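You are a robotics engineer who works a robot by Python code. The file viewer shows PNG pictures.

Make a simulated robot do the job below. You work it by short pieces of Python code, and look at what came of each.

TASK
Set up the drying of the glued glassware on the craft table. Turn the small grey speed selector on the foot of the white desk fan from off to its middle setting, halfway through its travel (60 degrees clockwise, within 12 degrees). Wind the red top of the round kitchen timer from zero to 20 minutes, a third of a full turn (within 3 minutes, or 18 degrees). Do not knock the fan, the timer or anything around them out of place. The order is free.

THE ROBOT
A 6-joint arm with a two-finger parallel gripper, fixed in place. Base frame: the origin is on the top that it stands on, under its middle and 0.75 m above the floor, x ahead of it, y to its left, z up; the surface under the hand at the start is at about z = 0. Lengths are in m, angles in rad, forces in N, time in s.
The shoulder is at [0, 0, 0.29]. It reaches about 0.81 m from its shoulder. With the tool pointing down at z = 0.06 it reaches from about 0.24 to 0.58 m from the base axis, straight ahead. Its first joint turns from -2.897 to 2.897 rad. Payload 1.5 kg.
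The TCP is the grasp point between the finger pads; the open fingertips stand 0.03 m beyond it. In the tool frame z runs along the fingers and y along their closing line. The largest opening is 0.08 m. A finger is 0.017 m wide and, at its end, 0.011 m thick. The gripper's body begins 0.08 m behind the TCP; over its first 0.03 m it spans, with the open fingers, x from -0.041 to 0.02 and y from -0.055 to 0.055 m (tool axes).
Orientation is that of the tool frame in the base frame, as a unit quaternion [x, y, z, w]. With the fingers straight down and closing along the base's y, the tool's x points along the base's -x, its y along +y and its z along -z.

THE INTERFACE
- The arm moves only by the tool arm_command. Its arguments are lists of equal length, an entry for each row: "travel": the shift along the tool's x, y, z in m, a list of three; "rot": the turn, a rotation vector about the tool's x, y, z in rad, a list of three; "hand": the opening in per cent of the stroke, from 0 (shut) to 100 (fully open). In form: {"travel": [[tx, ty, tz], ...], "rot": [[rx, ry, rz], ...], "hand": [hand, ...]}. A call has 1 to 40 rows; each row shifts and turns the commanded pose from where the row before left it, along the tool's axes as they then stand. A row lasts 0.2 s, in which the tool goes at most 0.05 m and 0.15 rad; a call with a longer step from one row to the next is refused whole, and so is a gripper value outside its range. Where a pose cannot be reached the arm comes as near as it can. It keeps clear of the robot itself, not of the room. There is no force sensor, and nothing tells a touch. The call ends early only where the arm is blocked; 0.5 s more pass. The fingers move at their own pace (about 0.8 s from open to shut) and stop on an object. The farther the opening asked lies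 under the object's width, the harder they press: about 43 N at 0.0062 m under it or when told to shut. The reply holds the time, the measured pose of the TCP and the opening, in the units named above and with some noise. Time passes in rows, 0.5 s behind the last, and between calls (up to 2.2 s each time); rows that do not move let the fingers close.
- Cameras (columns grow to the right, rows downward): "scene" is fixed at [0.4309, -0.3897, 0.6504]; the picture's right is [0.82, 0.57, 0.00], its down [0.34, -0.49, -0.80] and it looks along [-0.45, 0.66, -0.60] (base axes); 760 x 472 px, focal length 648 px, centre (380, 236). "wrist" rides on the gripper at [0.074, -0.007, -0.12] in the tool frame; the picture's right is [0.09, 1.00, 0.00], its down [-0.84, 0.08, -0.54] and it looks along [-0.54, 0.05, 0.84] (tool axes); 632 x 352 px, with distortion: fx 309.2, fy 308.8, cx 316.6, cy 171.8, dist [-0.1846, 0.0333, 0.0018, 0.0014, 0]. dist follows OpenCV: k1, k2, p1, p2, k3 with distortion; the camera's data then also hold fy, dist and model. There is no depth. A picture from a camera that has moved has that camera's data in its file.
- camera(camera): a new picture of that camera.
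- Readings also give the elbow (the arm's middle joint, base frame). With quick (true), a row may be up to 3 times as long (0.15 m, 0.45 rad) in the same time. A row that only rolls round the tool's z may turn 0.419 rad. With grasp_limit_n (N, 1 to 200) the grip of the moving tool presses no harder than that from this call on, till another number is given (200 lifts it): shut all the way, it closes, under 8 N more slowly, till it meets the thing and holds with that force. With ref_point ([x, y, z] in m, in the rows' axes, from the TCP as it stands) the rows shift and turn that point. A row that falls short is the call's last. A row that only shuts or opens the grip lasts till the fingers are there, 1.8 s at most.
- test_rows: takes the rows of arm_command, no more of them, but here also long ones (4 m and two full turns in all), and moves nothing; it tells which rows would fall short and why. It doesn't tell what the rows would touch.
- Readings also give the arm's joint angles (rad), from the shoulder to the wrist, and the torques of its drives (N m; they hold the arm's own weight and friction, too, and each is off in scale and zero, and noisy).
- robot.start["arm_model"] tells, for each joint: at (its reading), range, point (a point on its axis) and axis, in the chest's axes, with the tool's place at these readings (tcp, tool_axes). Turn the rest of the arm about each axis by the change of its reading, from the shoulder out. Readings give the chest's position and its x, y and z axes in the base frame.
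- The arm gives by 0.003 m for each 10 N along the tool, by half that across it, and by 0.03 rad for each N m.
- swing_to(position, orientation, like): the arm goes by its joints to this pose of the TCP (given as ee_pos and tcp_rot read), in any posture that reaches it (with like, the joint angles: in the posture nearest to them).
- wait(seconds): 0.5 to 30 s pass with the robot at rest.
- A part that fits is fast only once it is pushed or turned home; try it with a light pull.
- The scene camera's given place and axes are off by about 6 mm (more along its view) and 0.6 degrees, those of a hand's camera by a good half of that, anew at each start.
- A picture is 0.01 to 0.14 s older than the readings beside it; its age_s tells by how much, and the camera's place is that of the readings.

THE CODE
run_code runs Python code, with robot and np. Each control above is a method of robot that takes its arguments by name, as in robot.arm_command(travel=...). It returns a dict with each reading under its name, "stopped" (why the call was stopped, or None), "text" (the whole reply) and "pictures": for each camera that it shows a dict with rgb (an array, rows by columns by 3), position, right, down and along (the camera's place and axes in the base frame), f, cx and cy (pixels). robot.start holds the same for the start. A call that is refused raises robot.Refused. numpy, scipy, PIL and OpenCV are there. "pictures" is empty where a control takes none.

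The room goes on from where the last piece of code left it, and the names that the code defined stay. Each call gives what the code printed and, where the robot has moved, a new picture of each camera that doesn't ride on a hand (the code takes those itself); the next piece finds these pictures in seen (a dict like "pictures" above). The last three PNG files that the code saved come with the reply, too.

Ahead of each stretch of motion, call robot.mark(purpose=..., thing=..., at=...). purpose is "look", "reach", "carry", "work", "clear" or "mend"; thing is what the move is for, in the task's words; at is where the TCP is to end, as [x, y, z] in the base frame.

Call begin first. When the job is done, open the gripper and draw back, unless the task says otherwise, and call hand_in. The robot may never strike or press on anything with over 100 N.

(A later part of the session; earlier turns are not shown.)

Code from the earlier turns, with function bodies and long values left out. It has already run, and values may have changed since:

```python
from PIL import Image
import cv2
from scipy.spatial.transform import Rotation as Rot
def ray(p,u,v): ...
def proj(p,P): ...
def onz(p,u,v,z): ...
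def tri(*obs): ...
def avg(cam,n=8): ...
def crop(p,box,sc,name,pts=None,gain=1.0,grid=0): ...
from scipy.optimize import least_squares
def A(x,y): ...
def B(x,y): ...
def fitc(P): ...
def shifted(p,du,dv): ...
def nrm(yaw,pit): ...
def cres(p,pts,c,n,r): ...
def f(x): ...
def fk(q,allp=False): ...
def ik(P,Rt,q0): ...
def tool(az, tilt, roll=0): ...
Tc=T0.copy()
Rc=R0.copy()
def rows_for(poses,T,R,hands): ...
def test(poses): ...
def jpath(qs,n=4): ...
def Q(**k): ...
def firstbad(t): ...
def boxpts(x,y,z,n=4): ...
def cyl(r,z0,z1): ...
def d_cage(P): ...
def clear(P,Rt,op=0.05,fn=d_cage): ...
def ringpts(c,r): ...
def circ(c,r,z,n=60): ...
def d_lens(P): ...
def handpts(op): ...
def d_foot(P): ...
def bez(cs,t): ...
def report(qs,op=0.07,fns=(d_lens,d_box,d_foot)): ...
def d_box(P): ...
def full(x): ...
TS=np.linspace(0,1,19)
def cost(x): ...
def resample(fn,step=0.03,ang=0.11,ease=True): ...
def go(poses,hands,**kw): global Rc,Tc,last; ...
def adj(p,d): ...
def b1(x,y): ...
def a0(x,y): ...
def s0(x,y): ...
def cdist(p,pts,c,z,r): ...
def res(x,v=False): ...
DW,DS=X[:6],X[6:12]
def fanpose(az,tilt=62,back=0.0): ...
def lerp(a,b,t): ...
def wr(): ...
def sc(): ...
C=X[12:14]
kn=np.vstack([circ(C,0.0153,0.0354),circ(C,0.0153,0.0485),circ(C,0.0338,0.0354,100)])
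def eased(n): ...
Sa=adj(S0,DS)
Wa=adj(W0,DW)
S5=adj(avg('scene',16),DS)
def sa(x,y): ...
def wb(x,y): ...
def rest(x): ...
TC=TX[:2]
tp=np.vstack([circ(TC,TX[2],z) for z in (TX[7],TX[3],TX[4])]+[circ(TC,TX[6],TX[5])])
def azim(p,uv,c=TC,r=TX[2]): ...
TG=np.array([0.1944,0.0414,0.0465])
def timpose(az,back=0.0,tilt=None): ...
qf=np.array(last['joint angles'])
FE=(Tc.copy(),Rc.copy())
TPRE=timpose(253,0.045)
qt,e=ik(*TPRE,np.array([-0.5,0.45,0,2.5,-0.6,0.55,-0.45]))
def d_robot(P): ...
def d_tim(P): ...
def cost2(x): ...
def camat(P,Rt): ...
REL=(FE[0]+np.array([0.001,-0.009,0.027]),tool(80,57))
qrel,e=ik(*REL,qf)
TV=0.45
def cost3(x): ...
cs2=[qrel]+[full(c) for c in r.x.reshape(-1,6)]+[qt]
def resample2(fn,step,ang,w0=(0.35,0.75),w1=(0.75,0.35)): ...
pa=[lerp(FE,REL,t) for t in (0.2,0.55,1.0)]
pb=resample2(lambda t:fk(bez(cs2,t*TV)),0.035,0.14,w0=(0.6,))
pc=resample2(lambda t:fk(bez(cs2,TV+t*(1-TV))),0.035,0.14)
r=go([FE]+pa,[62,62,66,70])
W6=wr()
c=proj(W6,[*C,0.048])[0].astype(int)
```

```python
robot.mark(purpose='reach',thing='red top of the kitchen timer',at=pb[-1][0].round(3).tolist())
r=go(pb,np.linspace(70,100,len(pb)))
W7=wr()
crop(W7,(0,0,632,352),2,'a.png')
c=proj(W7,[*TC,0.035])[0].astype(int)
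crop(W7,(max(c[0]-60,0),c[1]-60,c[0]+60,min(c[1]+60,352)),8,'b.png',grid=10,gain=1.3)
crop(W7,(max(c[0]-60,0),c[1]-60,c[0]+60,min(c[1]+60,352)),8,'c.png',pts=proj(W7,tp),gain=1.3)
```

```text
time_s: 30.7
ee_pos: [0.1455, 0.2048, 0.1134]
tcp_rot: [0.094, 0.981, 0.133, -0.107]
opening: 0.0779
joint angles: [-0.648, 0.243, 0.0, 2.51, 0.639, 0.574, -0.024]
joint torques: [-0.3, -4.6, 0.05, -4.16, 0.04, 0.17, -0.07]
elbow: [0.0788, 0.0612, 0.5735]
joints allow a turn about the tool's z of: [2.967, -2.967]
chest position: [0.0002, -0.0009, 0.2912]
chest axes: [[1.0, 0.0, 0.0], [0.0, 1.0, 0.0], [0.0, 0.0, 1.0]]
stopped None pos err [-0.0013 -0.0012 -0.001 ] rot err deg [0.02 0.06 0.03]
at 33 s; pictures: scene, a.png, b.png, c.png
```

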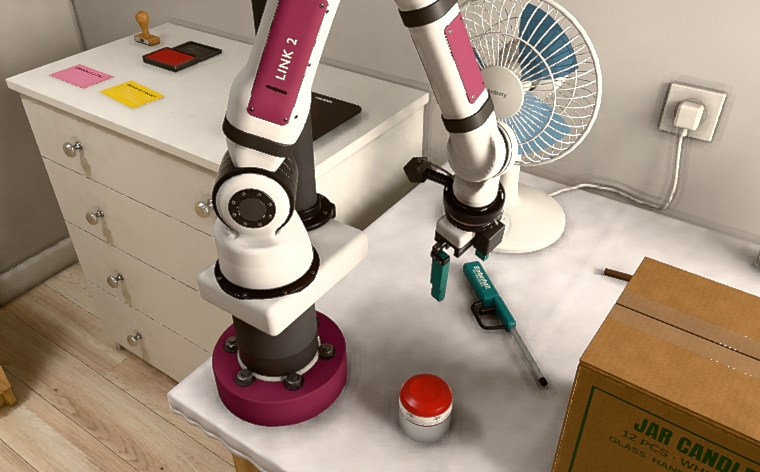

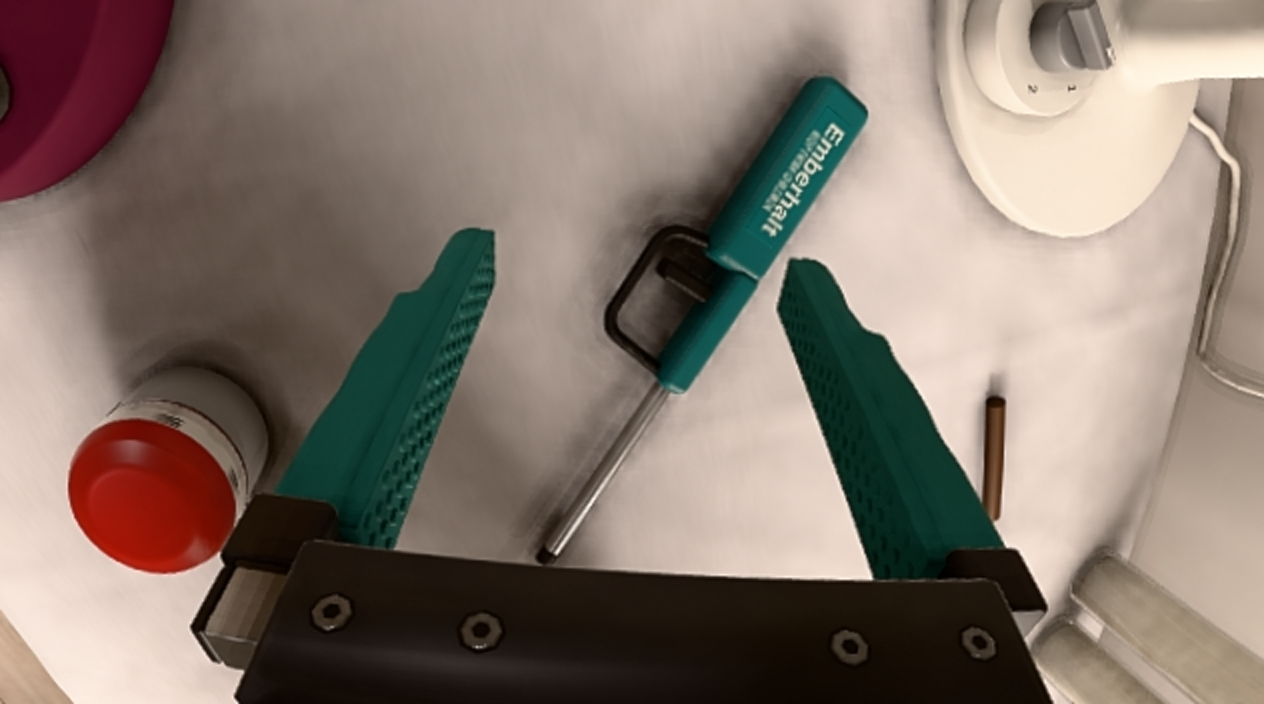

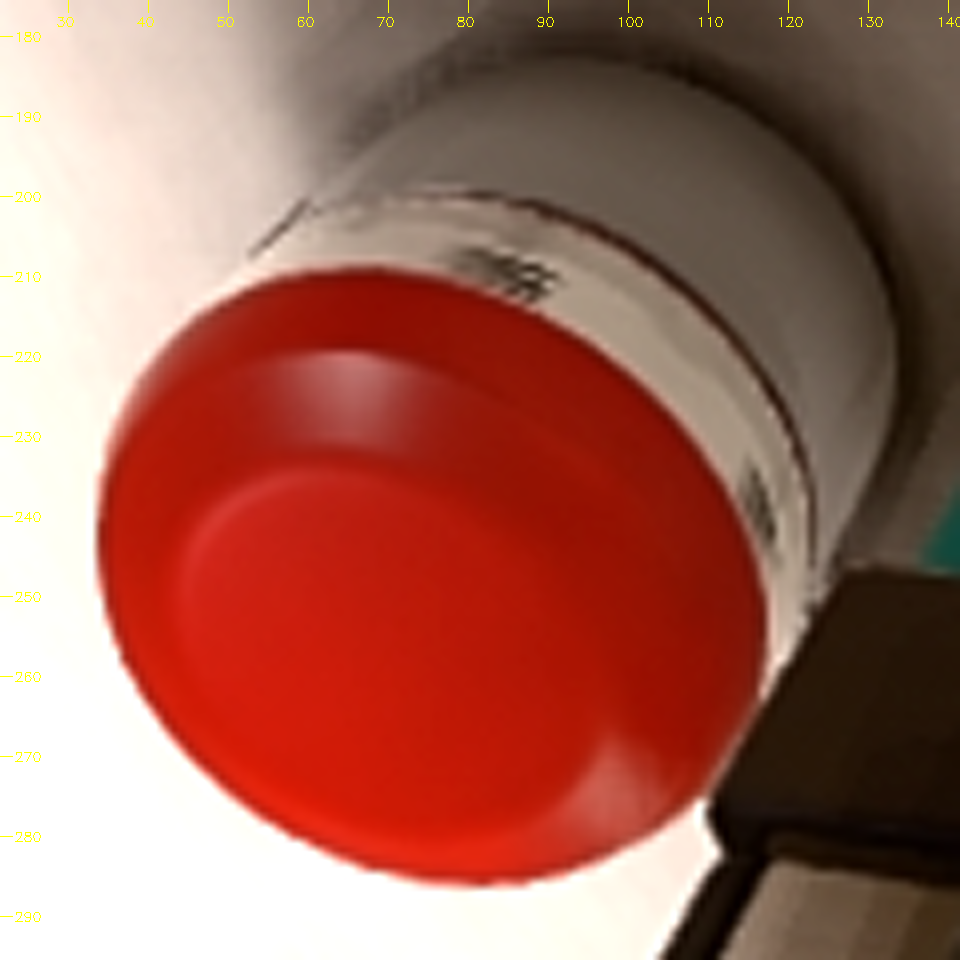

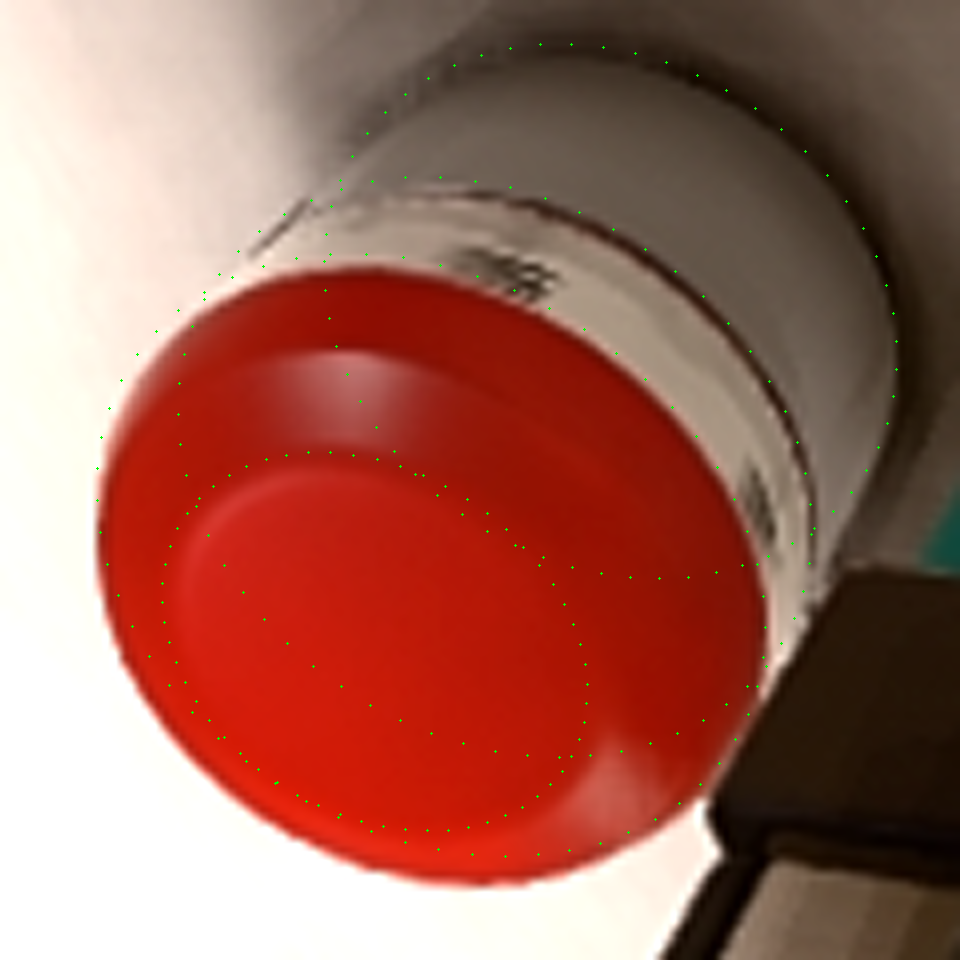

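```python
def unwrap(p,a0,a1,c=None,r=0.0305,z0=0.02,z1=0.054,ppm=10,gain=None):
    c=TC if c is None else c
    az=np.radians(np.linspace(a0,a1,int(np.radians(a1-a0)*r*1000*ppm)));z=np.linspace(z1,z0,int((z1-z0)*1000*ppm))
    Aa,Z=np.meshgrid(az,z);P=np.stack([c[0]+r*np.cos(Aa),c[1]+r*np.sin(Aa),Z],-1).reshape(-1,3)
    uv=proj(p,P).reshape(*Aa.shape,2).astype(np.float32)
    im=cv2.remap(p['rgb'],uv[...,0],uv[...,1],cv2.INTER_LANCZOS4).astype(float)
    im=np.clip(im*(gain or 230/np.percentile(im[...,1],90)),0,255).astype(np.uint8)
    for a in range(int(np.ceil(a0/10))*10,a1,10):
        x=int((a-a0)/(a1-a0)*im.shape[1]);cv2.line(im,(x,im.shape[0]-10),(x,im.shape[0]),(0,0,255),1);cv2.putText(im,str(a),(x-14,im.shape[0]-14),0,.4,(0,0,255),1)
    return im
def w7(x,y): return (22+x/8-.5,176+y/8-.5)
W7b=adj(avg('wrist',20),DW);S7=adj(avg('scene',20),DS)
TC7=TC+np.array([0.0008,0.0002])
Image.fromarray(np.vstack([unwrap(W7b,50,210,TC7,z0=0.03),unwrap(Wa,50,210,z0=0.03),unwrap(S7,220,380,z0=0.03),unwrap(Sa,220,380,z0=0.03)])).save('a.png')
```

```text
at 48 s; pictures: a.png
```

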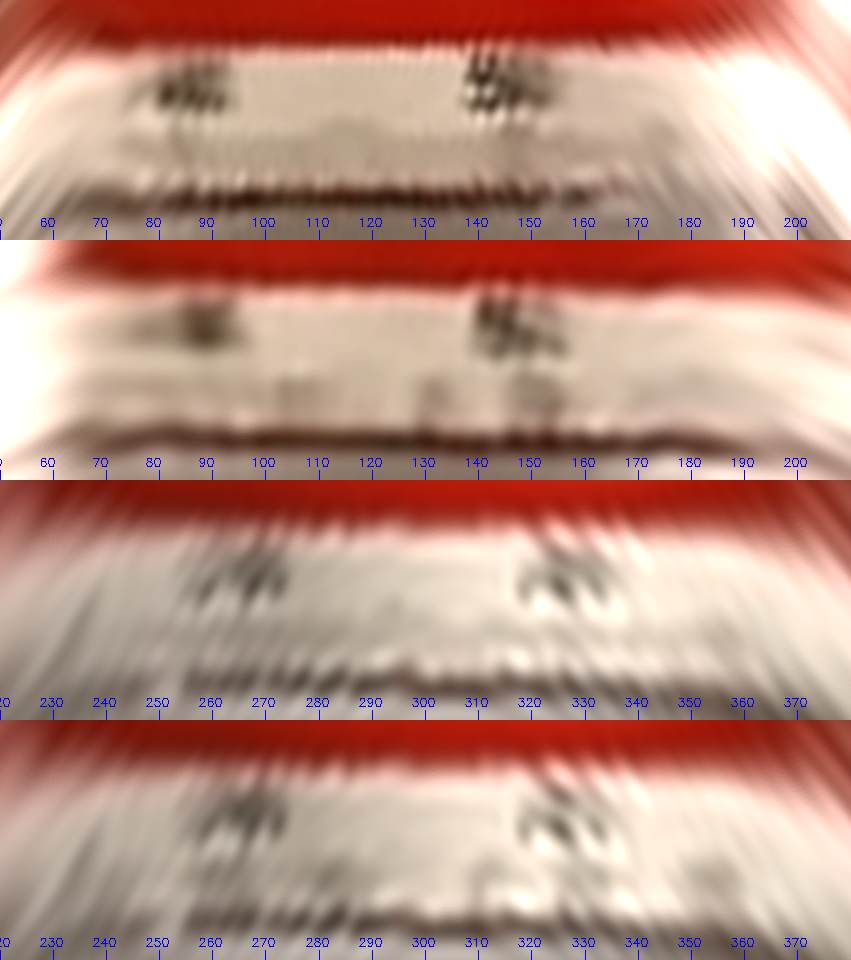

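```python
from PIL import ImageDraw,ImageFont
import glob
from scipy.ndimage import gaussian_filter,map_coordinates
fonts=glob.glob('/usr/share/fonts/**/*.ttf',recursive=True)+glob.glob('/usr/**/DejaVuSans*.ttf',recursive=True)
print(len(fonts),[f for f in fonts if 'Sans' in f][:5])
def glyph(txt):
    try: f=ImageFont.truetype([f for f in fonts if f.endswith('DejaVuSans.ttf')][0],100)
    except Exception: f=ImageFont.load_default(100)
    im=Image.new('L',(300,200),0);ImageDraw.Draw(im).text((50,30),txt,font=f,fill=255);a=np.array(im)/255.
    ys,xs=np.nonzero(a>.3);x0=50;x1=50+int(f.getlength(txt))
    return gaussian_filter(a,2),(x0+x1)/2,(ys.min()+ys.max())/2,ys.max()-ys.min()
def cylmap(p,U,V,c,r=0.0305):
    az=np.zeros(U.shape);z=np.zeros(U.shape)
    for i in np.ndindex(U.shape):
        o,d=ray(p,U[i],V[i]);oc=o[:2]-c;a=d[:2]@d[:2];b=oc@d[:2];disc=b*b-a*(oc@oc-r*r)
        P=o+d*(-b-np.sqrt(max(disc,0)))/a;az[i]=np.degrees(np.arctan2(P[1]-c[1],P[0]-c[0]))%360;z[i]=P[2]
    return az,z
def match(p,azc,zc,c,cands):
    u,v=proj(p,[c[0]+.0305*np.cos(np.radians(azc)),c[1]+.0305*np.sin(np.radians(azc)),zc])[0].round().astype(int);n=11;ss=4
    g=(np.arange((2*n+1)*ss)+.5)/ss-.5-n;U,V=np.meshgrid(u+g,v+g);az,z=cylmap(p,U,V,c)
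    down=lambda a:a.reshape(2*n+1,ss,2*n+1,ss).mean((1,3))
    I=p['rgb'][v-n:v+n+1,u-n:u+n+1].astype(float);azd,zd=down(az),down(z)
    m=(np.abs(azd-azc)<14)&(np.abs(zd-zc)<0.0042)&(I[...,1]>0.72*I[...,0]);y=I[...,1][m];out={}
    for txt in cands:
        G,gx,gy,gh=glyph(txt);best=None
        def f(x):
            s=gh/x[2];T=map_coordinates(G,[gy-(z-zc-x[1])*s,gx+np.radians(az-azc-x[0])*.0305*s*x[4]],order=1)
            t1=down(gaussian_filter(T,x[3]*ss))[m];t2=down(gaussian_filter(T,1.4*ss))[m]
            Am=np.stack([np.ones(m.sum()),azd[m]-azc,zd[m]-zc,t1,t2],1);return Am@np.linalg.lstsq(Am,y,rcond=None)[0]-y
        for a0 in(-1.5,0,1.5):
            for z0 in (-.0007,.0007):
                r=least_squares(f,[a0,z0,0.005,0.4,1],bounds=([-4,-.002,.0035,.1,.85],[4,.002,.007,1,1.15]),x_scale=[1,.0005,.0005,.2,.1],diff_step=None)
                if best is None or r.cost<best.cost: best=r
        out[txt]=(round(float(np.sqrt(np.mean(best.fun**2))),2),best.x.round(4).tolist())
    return out
for nm,p,a,zc,c in (('W7 146',W7b,146,0.0455,TC7),('W7 86',W7b,86,0.045,TC7),('W0 146',Wa,147,0.0455,TC),('S 266',S7,266,0.0445,TC),('S 326',S7,326,0.0448,TC)):
    print(nm);[print('   ',k,v) for k,v in match(p,a,zc,c,['10','20','40','50']).items()]
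```

```text
0 []
W7 146
    10 (11.87, [-1.6421, 0.0001, 0.0048, 0.1, 0.85])
    20 (11.52, [-0.689, -0.0001, 0.0046, 0.1, 0.85])
    40 (11.81, [-1.0475, 0.0002, 0.0045, 0.1, 0.85])
    50 (10.63, [-0.0082, 0.0004, 0.0055, 0.1, 1.0345])
W7 86
    10 (9.37, [-1.9204, 0.0001, 0.0041, 0.1, 0.85])
    20 (9.75, [-0.547, 0.0003, 0.0038, 0.5727, 0.8522])
    40 (9.52, [-0.2796, 0.0001, 0.0046, 0.904, 1.038])
    50 (9.57, [0.0121, 0.0002, 0.0041, 1.0, 0.9836])
W0 146
    10 (9.87, [-1.5182, -0.0005, 0.0044, 1.0, 0.8719])
    20 (9.3, [-0.532, 0.0004, 0.0035, 0.1, 0.85])
    40 (7.95, [0.3471, 0.0001, 0.0066, 1.0, 1.1498])
    50 (8.25, [0.5723, -0.0, 0.006, 0.9613, 1.1345])
S 266
    10 (12.83, [-1.7151, 0.0007, 0.0052, 1.0, 0.85])
    20 (13.11, [-0.8246, 0.0005, 0.005, 0.3134, 0.8501])
    40 (13.15, [1.8217, 0.0004, 0.0047, 0.1016, 1.1487])
    50 (13.08, [-1.6078, 0.0009, 0.0056, 0.1, 0.85])
S 326
    10 (20.11, [1.4432, -0.0, 0.0048, 0.1, 0.9513])
    20 (19.53, [1.8672, 0.0001, 0.0041, 0.2109, 0.8884])
    40 (18.32, [1.381, -0.0001, 0.0049, 0.1131, 0.9725])
    50 (19.67, [1.4556, 0.0001, 0.0041, 1.0, 0.977])
at 48 s; pictures: none, as the robot has not moved
```

```python
def prof(p,azc,zc,c):
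    az=np.radians(azc+np.linspace(-14,14,57));z=zc+np.linspace(.0036,-.0036,25)
    Aa,Z=np.meshgrid(az,z);P=np.stack([c[0]+.0305*np.cos(Aa),c[1]+.0305*np.sin(Aa),Z],-1).reshape(-1,3)
    uv=proj(p,P).reshape(*Aa.shape,2).astype(np.float32)
    im=cv2.remap(p['rgb'][...,0].astype(np.float32),uv[...,0],uv[...,1],cv2.INTER_CUBIC)
    bg=np.linspace(im[:,:6].mean(1),im[:,-6:].mean(1),57).T
    return 1-im/bg
rows=[]
for nm,p,a,zc,c in (('W7 146',W7b,146,0.0455,TC7),('W7 86',W7b,86,0.045,TC7),('W0 146',Wa,147,0.0455,TC),('S 266',S7,266,0.0443,TC),('S0 266',Sa,266,0.0443,TC),('S 326',S7,326,0.0446,TC)):
    k=prof(p,a,zc,c);pr=k.mean(0);print(nm,'ink',pr.sum().round(2),'left',pr[:28].sum().round(2),'right',pr[29:].sum().round(2),(pr[8:50:2]*100).round().astype(int))
    rows.append(cv2.resize(np.clip(220-k*400,0,255).astype(np.uint8),None,fx=4,fy=4,interpolation=cv2.INTER_CUBIC))
Image.fromarray(np.vstack([np.hstack(rows[:3]),np.hstack(rows[3:])])).save('a.png')
Image.fromarray(np.clip(W7b['rgb'][198:222,72:100]*1.7,0,255).astype(np.uint8)).rotate(180).resize((840,720),Image.NEAREST).save('b.png')
```

```text
W7 146 ink 11.04 left 5.46 right 5.18 [ 0  5 14 30 37 33 38 40 33 33 40 39 33 29 29 30 28 23 16 11  8]
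W7 86 ink 8.88 left 4.12 right 4.39 [ 3  2  4 10 19 28 31 30 31 35 37 36 34 32 30 28 23 15  8  4  1]
W0 146 ink 10.27 left 5.55 right 4.37 [-1  3 13 24 33 38 39 39 40 40 36 31 28 26 23 22 22 21 17 12  6]
S 266 ink 7.72 left 3.2 right 4.24 [ 9 12 16 17 15 13 13 14 17 22 28 32 31 26 23 25 25 20 13  6  3]
S0 266 ink 8.31 left 3.81 right 4.18 [ 9 13 16 18 18 16 18 20 23 27 31 35 32 26 22 24 24 19 12  5  3]
S 326 ink 6.35 left 2.71 right 3.34 [-2  2  8 11 10 11 14 20 26 30 30 27 22 19 17 17 19 16 11  6  3]
at 48 s; pictures: a.png, b.png
```

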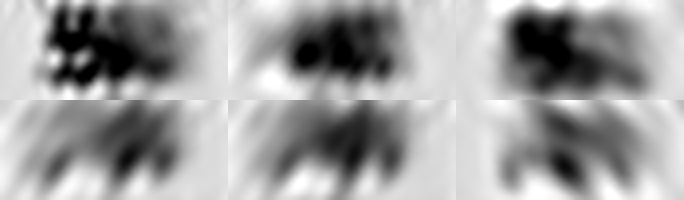

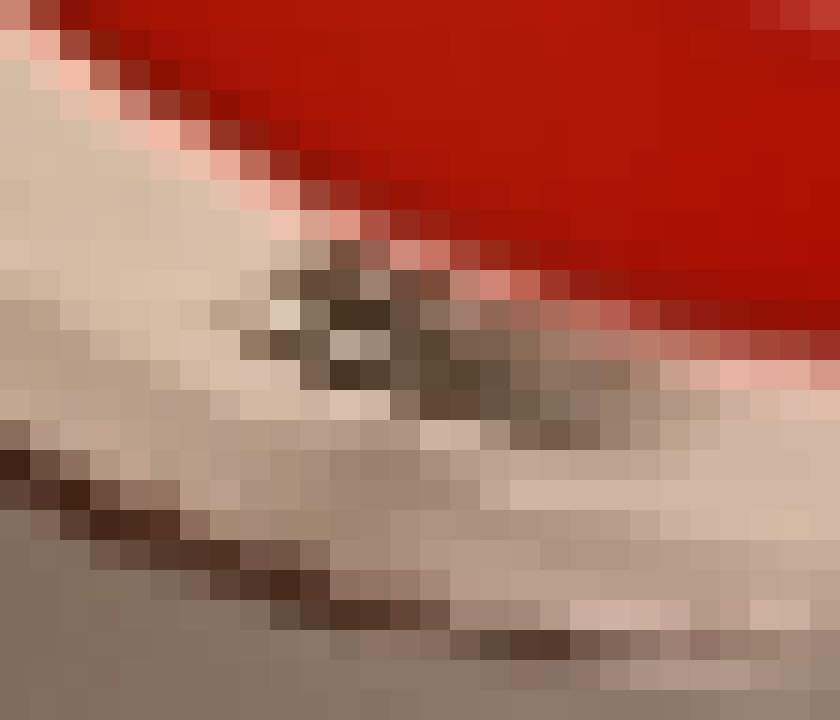

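```python
robot.mark(purpose='reach',thing='red top of the kitchen timer',at=TPRE[0].round(3).tolist())
r=go(pc,100)
W8=wr();S8=sc()
crop(W8,(0,0,632,352),2,'a.png')
c=proj(W8,[*TC,0.05])[0].astype(int)
crop(W8,(c[0]-95,max(c[1]-80,0),c[0]+95,c[1]+80),6,'b.png',pts=proj(W8,tp),grid=10,gain=1.3)
```

```text
time_s: 52.1
ee_pos: [0.2, 0.0606, 0.1113]
tcp_rot: [-0.59, 0.794, -0.089, -0.119]
opening: 0.0779
joint angles: [-0.517, 0.276, 0.0, 2.449, -0.536, 0.771, -0.672]
joint torques: [0.18, -4.71, 0.1, -3.71, -0.07, 0.22, -0.07]
elbow: [0.0963, 0.0549, 0.5691]
joints allow a turn about the tool's z of: [3.665, -2.269]
chest position: [0.0002, -0.0009, 0.2912]
chest axes: [[1.0, 0.0, 0.0], [0.0, 1.0, 0.0], [0.0, 0.0, 1.0]]
stopped None pos err [-0.0002  0.0002 -0.0002] rot err deg [-0.1  -0.02  0.24]
at 56 s; pictures: scene, a.png, b.png
```

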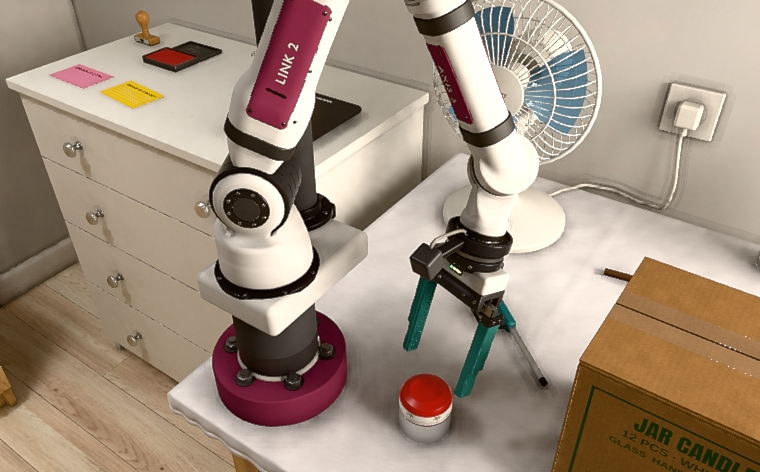

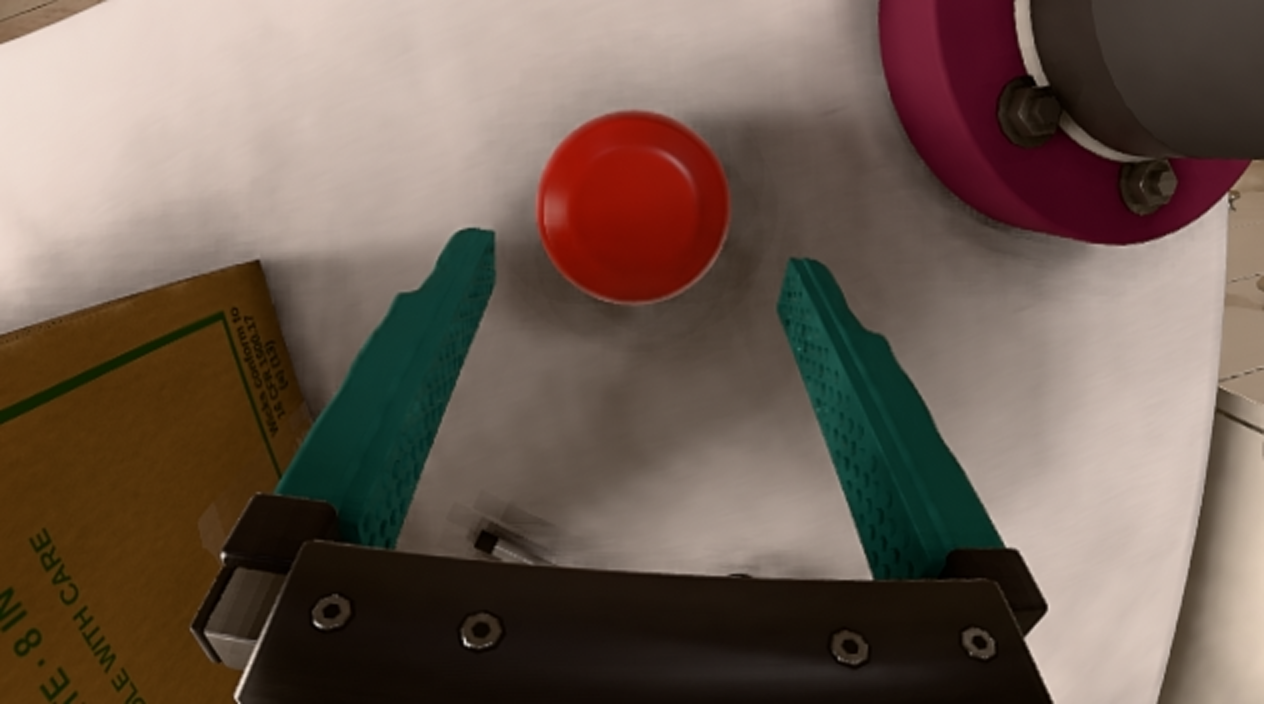

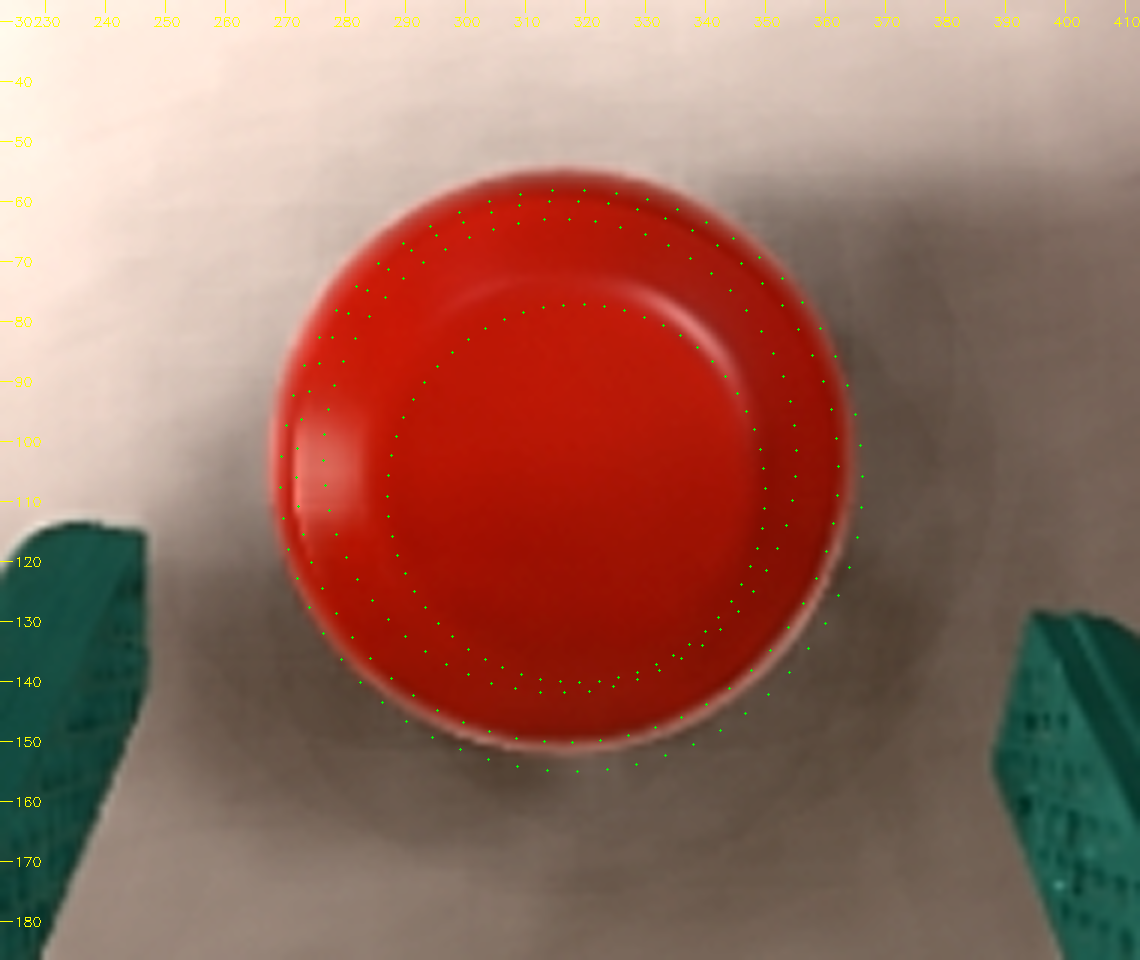

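```python
def w8(x,y): return (c[0]-95+x/6-.5,max(c[1]-80,0)+y/6-.5)
o8=[w8(*q) for q in[(270,460),(300,330),(400,217),(565,167),(720,212),(822,320),(856,460),(825,595),(730,700),(565,755),(400,705),(303,600)]]
print(fitc([onz(W8,*q,0.05) for q in o8]))
T8=np.array(last['ee_pos']);R8=Rot.from_quat(last['tcp_rot']).as_matrix()
ft=np.array([T8+R8@np.array([sx*.0083,sy*(0.0779/2+0.0005),0.03]) for sx in(1,-1) for sy in(1,-1)])
crop(S8,(390,320,490,450),8,'a.png',pts=np.vstack([proj(S8,ft),proj(S8,tp)]),grid=10,gain=1.2)
def rest2(x):
    c_=x[:2];r,zs,zb,z0=x[2:6];o=[];s=shifted(S5,x[6],x[7]);w=shifted(W7b,x[8],x[9])
    o+=cdist(s,[sa(*q) for q in[(135,580),(210,655),(320,715),(440,738),(560,718),(660,660)]],c_,zs,r)
    o+=cdist(s,[sa(*q) for q in[(110,380),(160,510),(260,592),(440,630),(600,598),(715,510),(755,390)]],c_,zb,r)
    o+=cdist(s,[sa(*q) for q in[(125,760),(250,885),(440,937),(600,895),(715,770)]],c_,z0,r)
    o+=cdist(w,[w7(*q) for q in[(420,193),(520,203),(630,250),(730,335),(795,440),(815,540)]],c_,zs,r)
    o+=cdist(w,[w7(*q) for q in[(270,280),(380,266),(500,296),(630,378),(730,495),(768,620)]],c_,zb,r)
    o+=cdist(w,[w7(*q) for q in[(450,85),(570,55),(700,85),(820,180),(893,320)]],c_,z0,r)
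    o+=[3*d for d in cdist(W8,o8,c_,zb,r)]
    o+=list(x[6:]*0.001)+[z0-0.001]
    return o
r=least_squares(rest2,[0.194,0.04,0.031,0.034,0.049,0.001,0,0,0,0],x_scale=[.001]*6+[1]*4);print(r.x.round(4),np.abs(r.fun).max());TY=r.x
```

```text
(array([0.1949, 0.039 , 0.0311]), np.float64(0.0002))
[ 1.9490e-01  3.9200e-02  3.1300e-02  3.3400e-02  4.8700e-02  1.7000e-03
  6.8740e-01 -2.0717e+00  1.7209e+00  6.9230e-01] 0.002071734147430719
at 56 s; pictures: a.png
```

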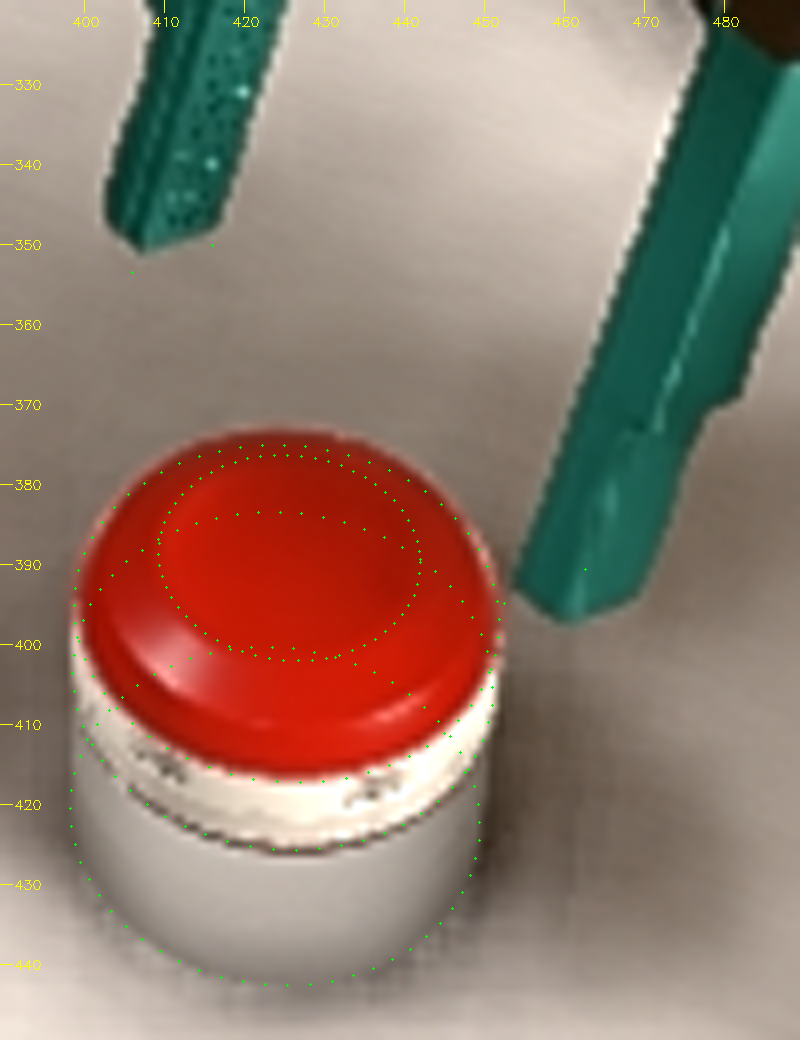

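```python
TG=np.array([0.1950,0.0391,0.0470]);TC=TG[:2].copy()
G=timpose(253)
print(test([G]+[timpose(a) for a in (223,193,163,131)]))
robot.mark(purpose='reach',thing='red top of the kitchen timer',at=G[0].round(3).tolist())
st=(Tc.copy(),Rc.copy())
r=go([lerp(st,G,t) for t in (0.15,0.42,0.7,0.9,1.0)],100)
W9=wr();S9=sc()
tp=np.vstack([circ(TC,0.0311,z) for z in (0.0335,0.049)])
crop(W9,(220,70,420,230),5,'a.png',pts=proj(W9,tp),grid=10,gain=1.3)
crop(S9,(380,340,480,450),8,'b.png',grid=10,gain=1.2)
```

```text
every row is in reach
time_s: 59.9
ee_pos: [0.1967, 0.0453, 0.0709]
tcp_rot: [-0.588, 0.795, -0.088, -0.12]
opening: 0.0779
joint angles: [-0.466, 0.424, 0.0, 2.499, -0.618, 0.552, -0.492]
joint torques: [-0.56, -5.01, -0.07, -2.34, -0.1, 0.13, -0.08]
elbow: [0.135, 0.0681, 0.5516]
joints allow a turn about the tool's z of: [3.491, -2.443]
chest position: [0.0002, -0.0009, 0.2912]
chest axes: [[1.0, 0.0, 0.0], [0.0, 1.0, 0.0], [0.0, 0.0, 1.0]]
stopped None pos err [-0.0003 -0.0002  0.0019] rot err deg [-0.09  0.1  -0.04]
at 64 s; pictures: scene, a.png, b.png
```

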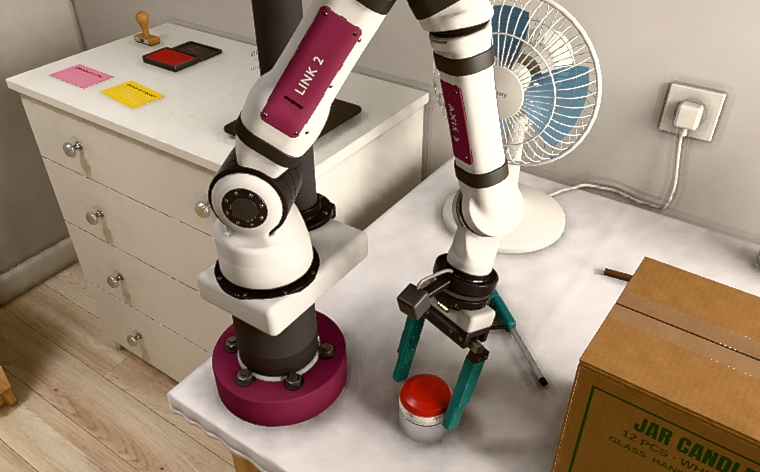

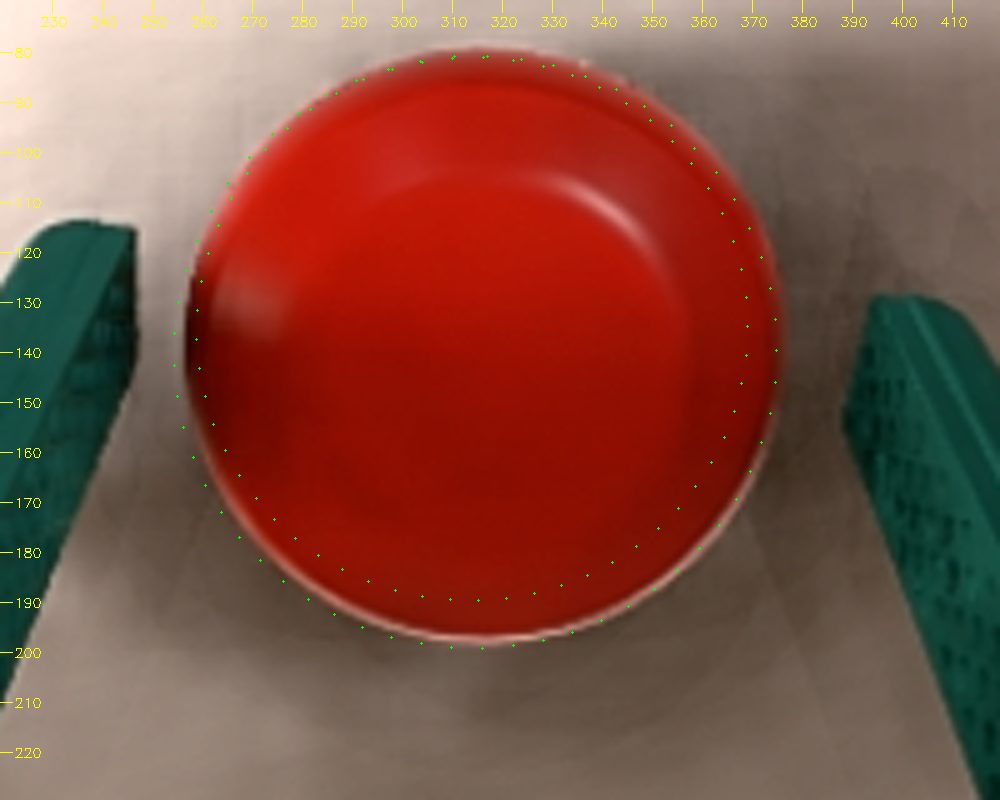

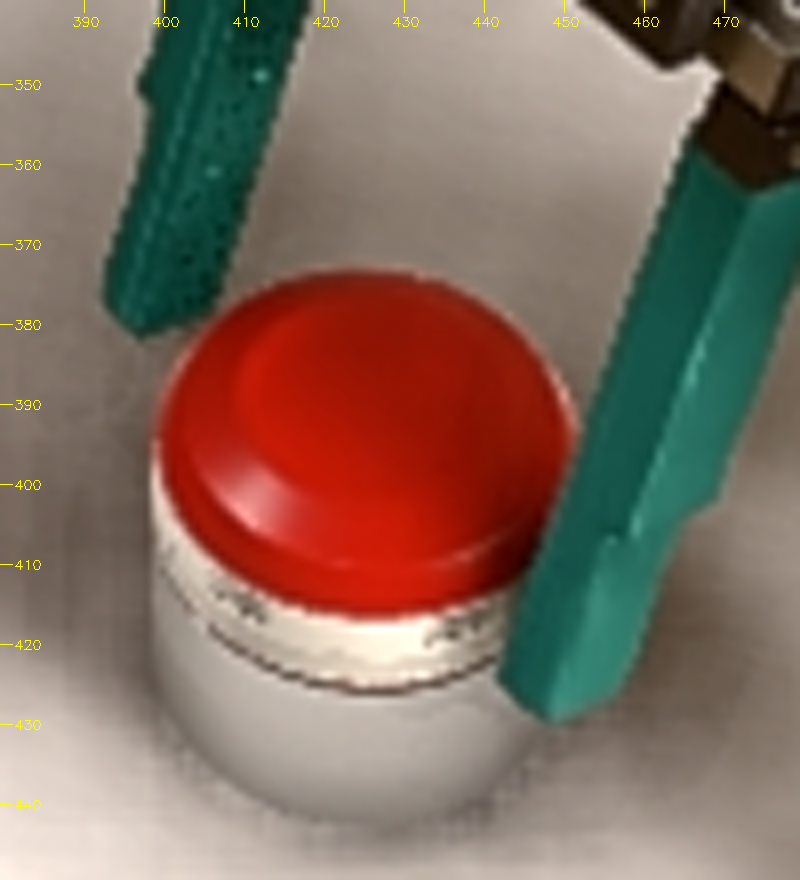

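```python
def w9(x,y): return (220+x/5-.5,70+y/5-.5)
cc=fitc([onz(W9,*w9(*q),0.05) for q in[(184,345),(215,215),(330,85),(485,44),(640,85),(750,200),(787,345),(750,490),(640,605),(485,647),(330,605),(220,490)]]);print(cc)
TG=np.array([cc[0][0]+0.0002,cc[0][1]+0.0001,0.0455]);TC=cc[0][:2].copy()
G=timpose(253)
robot.mark(purpose='work',thing='red top of the kitchen timer',at=timpose(132)[0].round(3).tolist())
r=go([G,G],[90,0],grasp_limit_n=30)
W10=wr();S10=sc()
tp=np.vstack([circ(TC,0.0311,z) for z in (0.0335,0.049)])
crop(W10,(220,70,420,230),5,'a.png',pts=proj(W10,tp),grid=10,gain=1.3)
crop(S10,(380,340,480,450),8,'b.png',grid=10,gain=1.2)
```

```text
(array([0.1938, 0.0385, 0.0312]), np.float64(0.0004))
time_s: 65.4
ee_pos: [0.1948, 0.0445, 0.067]
tcp_rot: [-0.587, 0.796, -0.088, -0.12]
opening: 0.0605
joint angles: [-0.466, 0.429, 0.0, 2.501, -0.623, 0.543, -0.483]
joint torques: [0.12, -5.64, 0.24, -2.56, 0.01, 0.21, -0.12]
elbow: [0.1344, 0.0659, 0.5511]
joints allow a turn about the tool's z of: [3.491, -2.443]
chest position: [0.0002, -0.0009, 0.2912]
chest axes: [[1.0, 0.0, 0.0], [0.0, 1.0, 0.0], [0.0, 0.0, 1.0]]
stopped None pos err [-0.0012 -0.0005 -0.0005] rot err deg [-0.09  0.08 -0.19]
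at 70 s; pictures: scene, a.png, b.png
```

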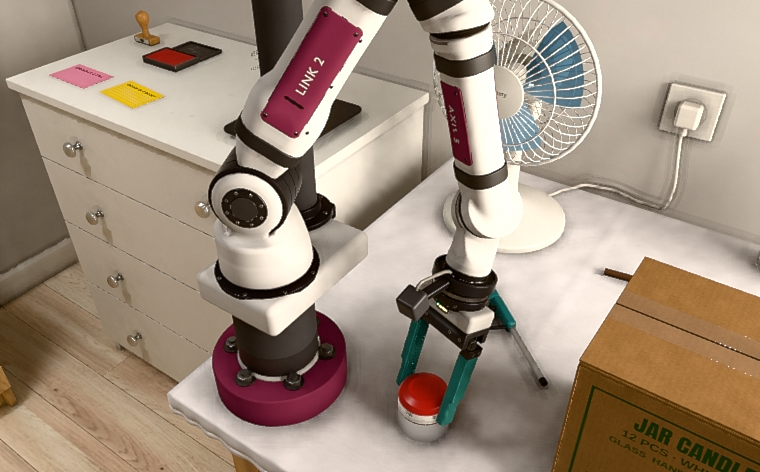

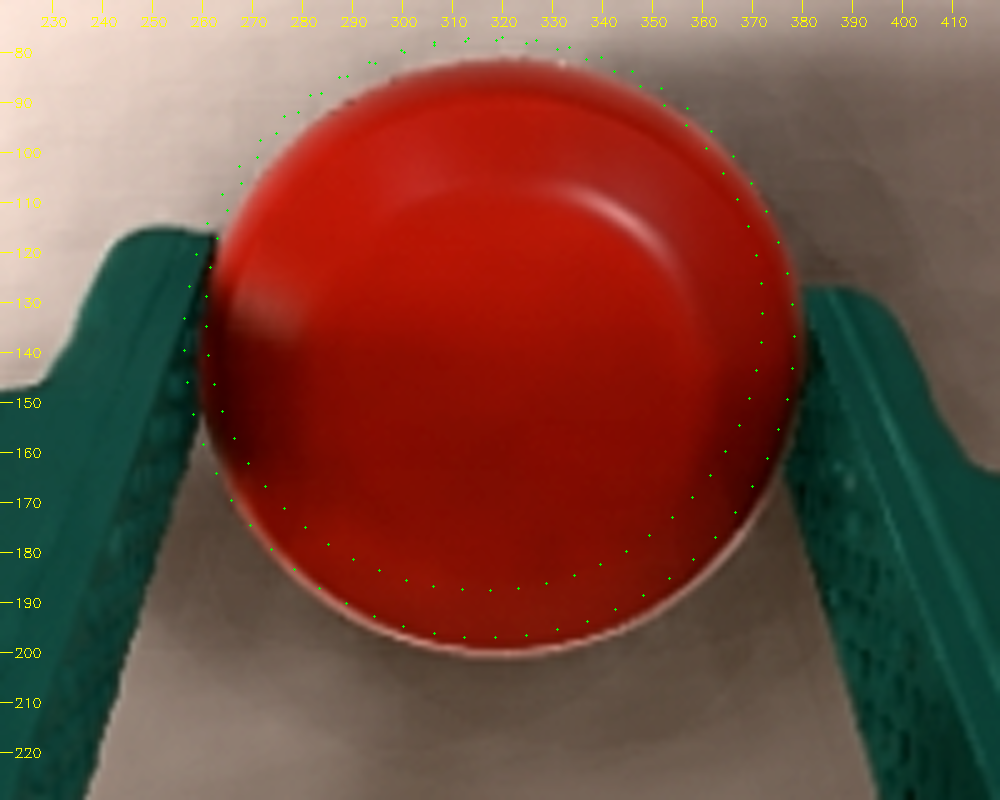

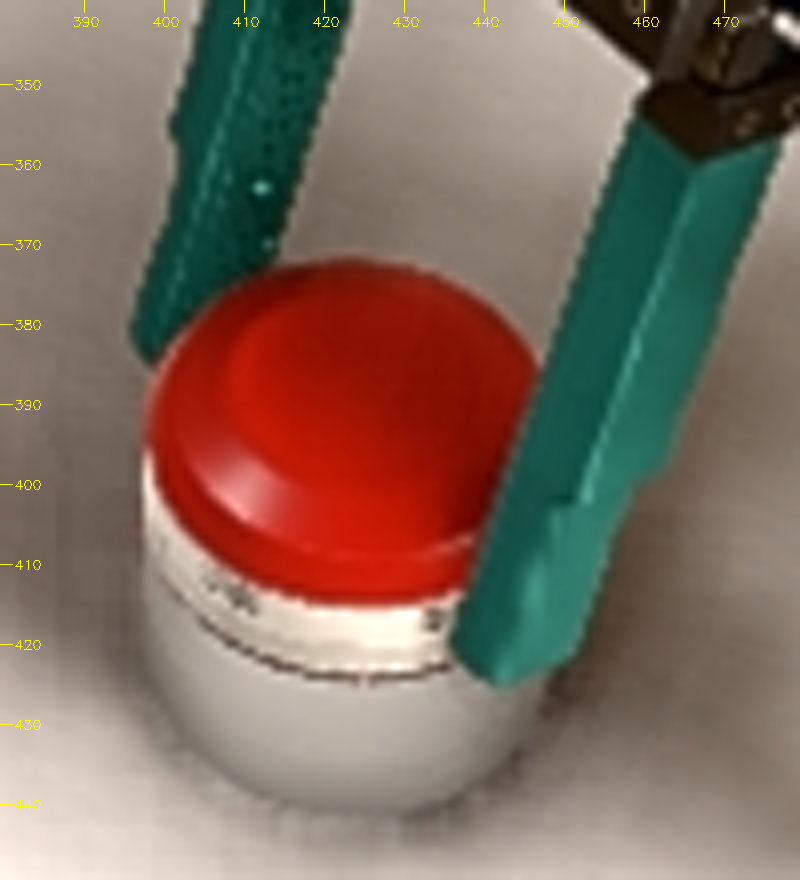

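```python
cc=fitc([onz(W10,*w9(*q),0.05) for q in[(200,355),(232,220),(345,100),(505,58),(655,100),(768,210),(805,355),(768,500),(655,617),(505,657),(345,617),(235,500)]]);print(cc)
Pm=np.mean([robot.camera(camera='wrist')['ee_pos'] for i in range(6)],0) if 'ee_pos' in robot.camera(camera='wrist') else np.array(last['ee_pos'])
print('meas-cmd',Pm-Tc)
AX=np.r_[cc[0][:2]-0.5*(Pm-Tc)[:2],0]
G0=(Tc.copy(),Rc.copy())
press=G0[1]@np.array([-0.0004,0,0.0026])
def turned(deg,k=1.0):
    Rz=Rot.from_rotvec([0,0,-np.radians(deg)]).as_matrix()
    return AX+Rz@(G0[0]+k*press-AX),Rz@G0[1]
p5=[turned(0)]+[turned(121*t) for t in eased(20)]
print(AX,test(p5))
```

```text
(array([0.1929, 0.0407, 0.031 ]), np.float64(0.0003))
meas-cmd [-0.00116607 -0.00053072 -0.00049501]
[0.19348303 0.04096536 0.        ] every row is in reach
at 72 s; pictures: scene
```

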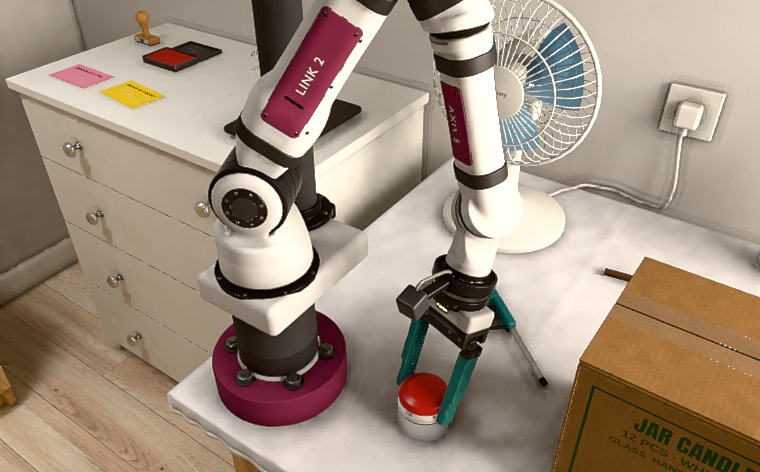

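```python
r=go(p5,0)
W11=wr();S11=sc()
TC=cc[0][:2].copy();tp=np.vstack([circ(TC,0.0311,z) for z in (0.0335,0.049)])
crop(W11,(220,70,420,230),5,'a.png',pts=proj(W11,tp),grid=10,gain=1.3)
crop(S11,(380,340,480,450),8,'b.png',grid=10,gain=1.2)
```

```text
time_s: 78.7
ee_pos: [0.1956, 0.0355, 0.0676]
tcp_rot: [0.402, 0.903, 0.06, -0.135]
opening: 0.0605
joint angles: [0.054, 0.428, 0.0, 2.506, 0.34, 0.541, 0.19]
joint torques: [-0.4, -4.62, 0.22, -1.01, 0.01, 0.27, -0.03]
elbow: [0.1514, -0.0067, 0.5509]
joints allow a turn about the tool's z of: [2.793, -3.142]
chest position: [0.0002, -0.0009, 0.2912]
chest axes: [[1.0, 0.0, 0.0], [0.0, 1.0, 0.0], [0.0, 0.0, 1.0]]
stopped None pos err [ 0.0002 -0.0015  0.0027] rot err deg [-0.01  0.01  0.01]
at 83 s; pictures: scene, a.png, b.png
```

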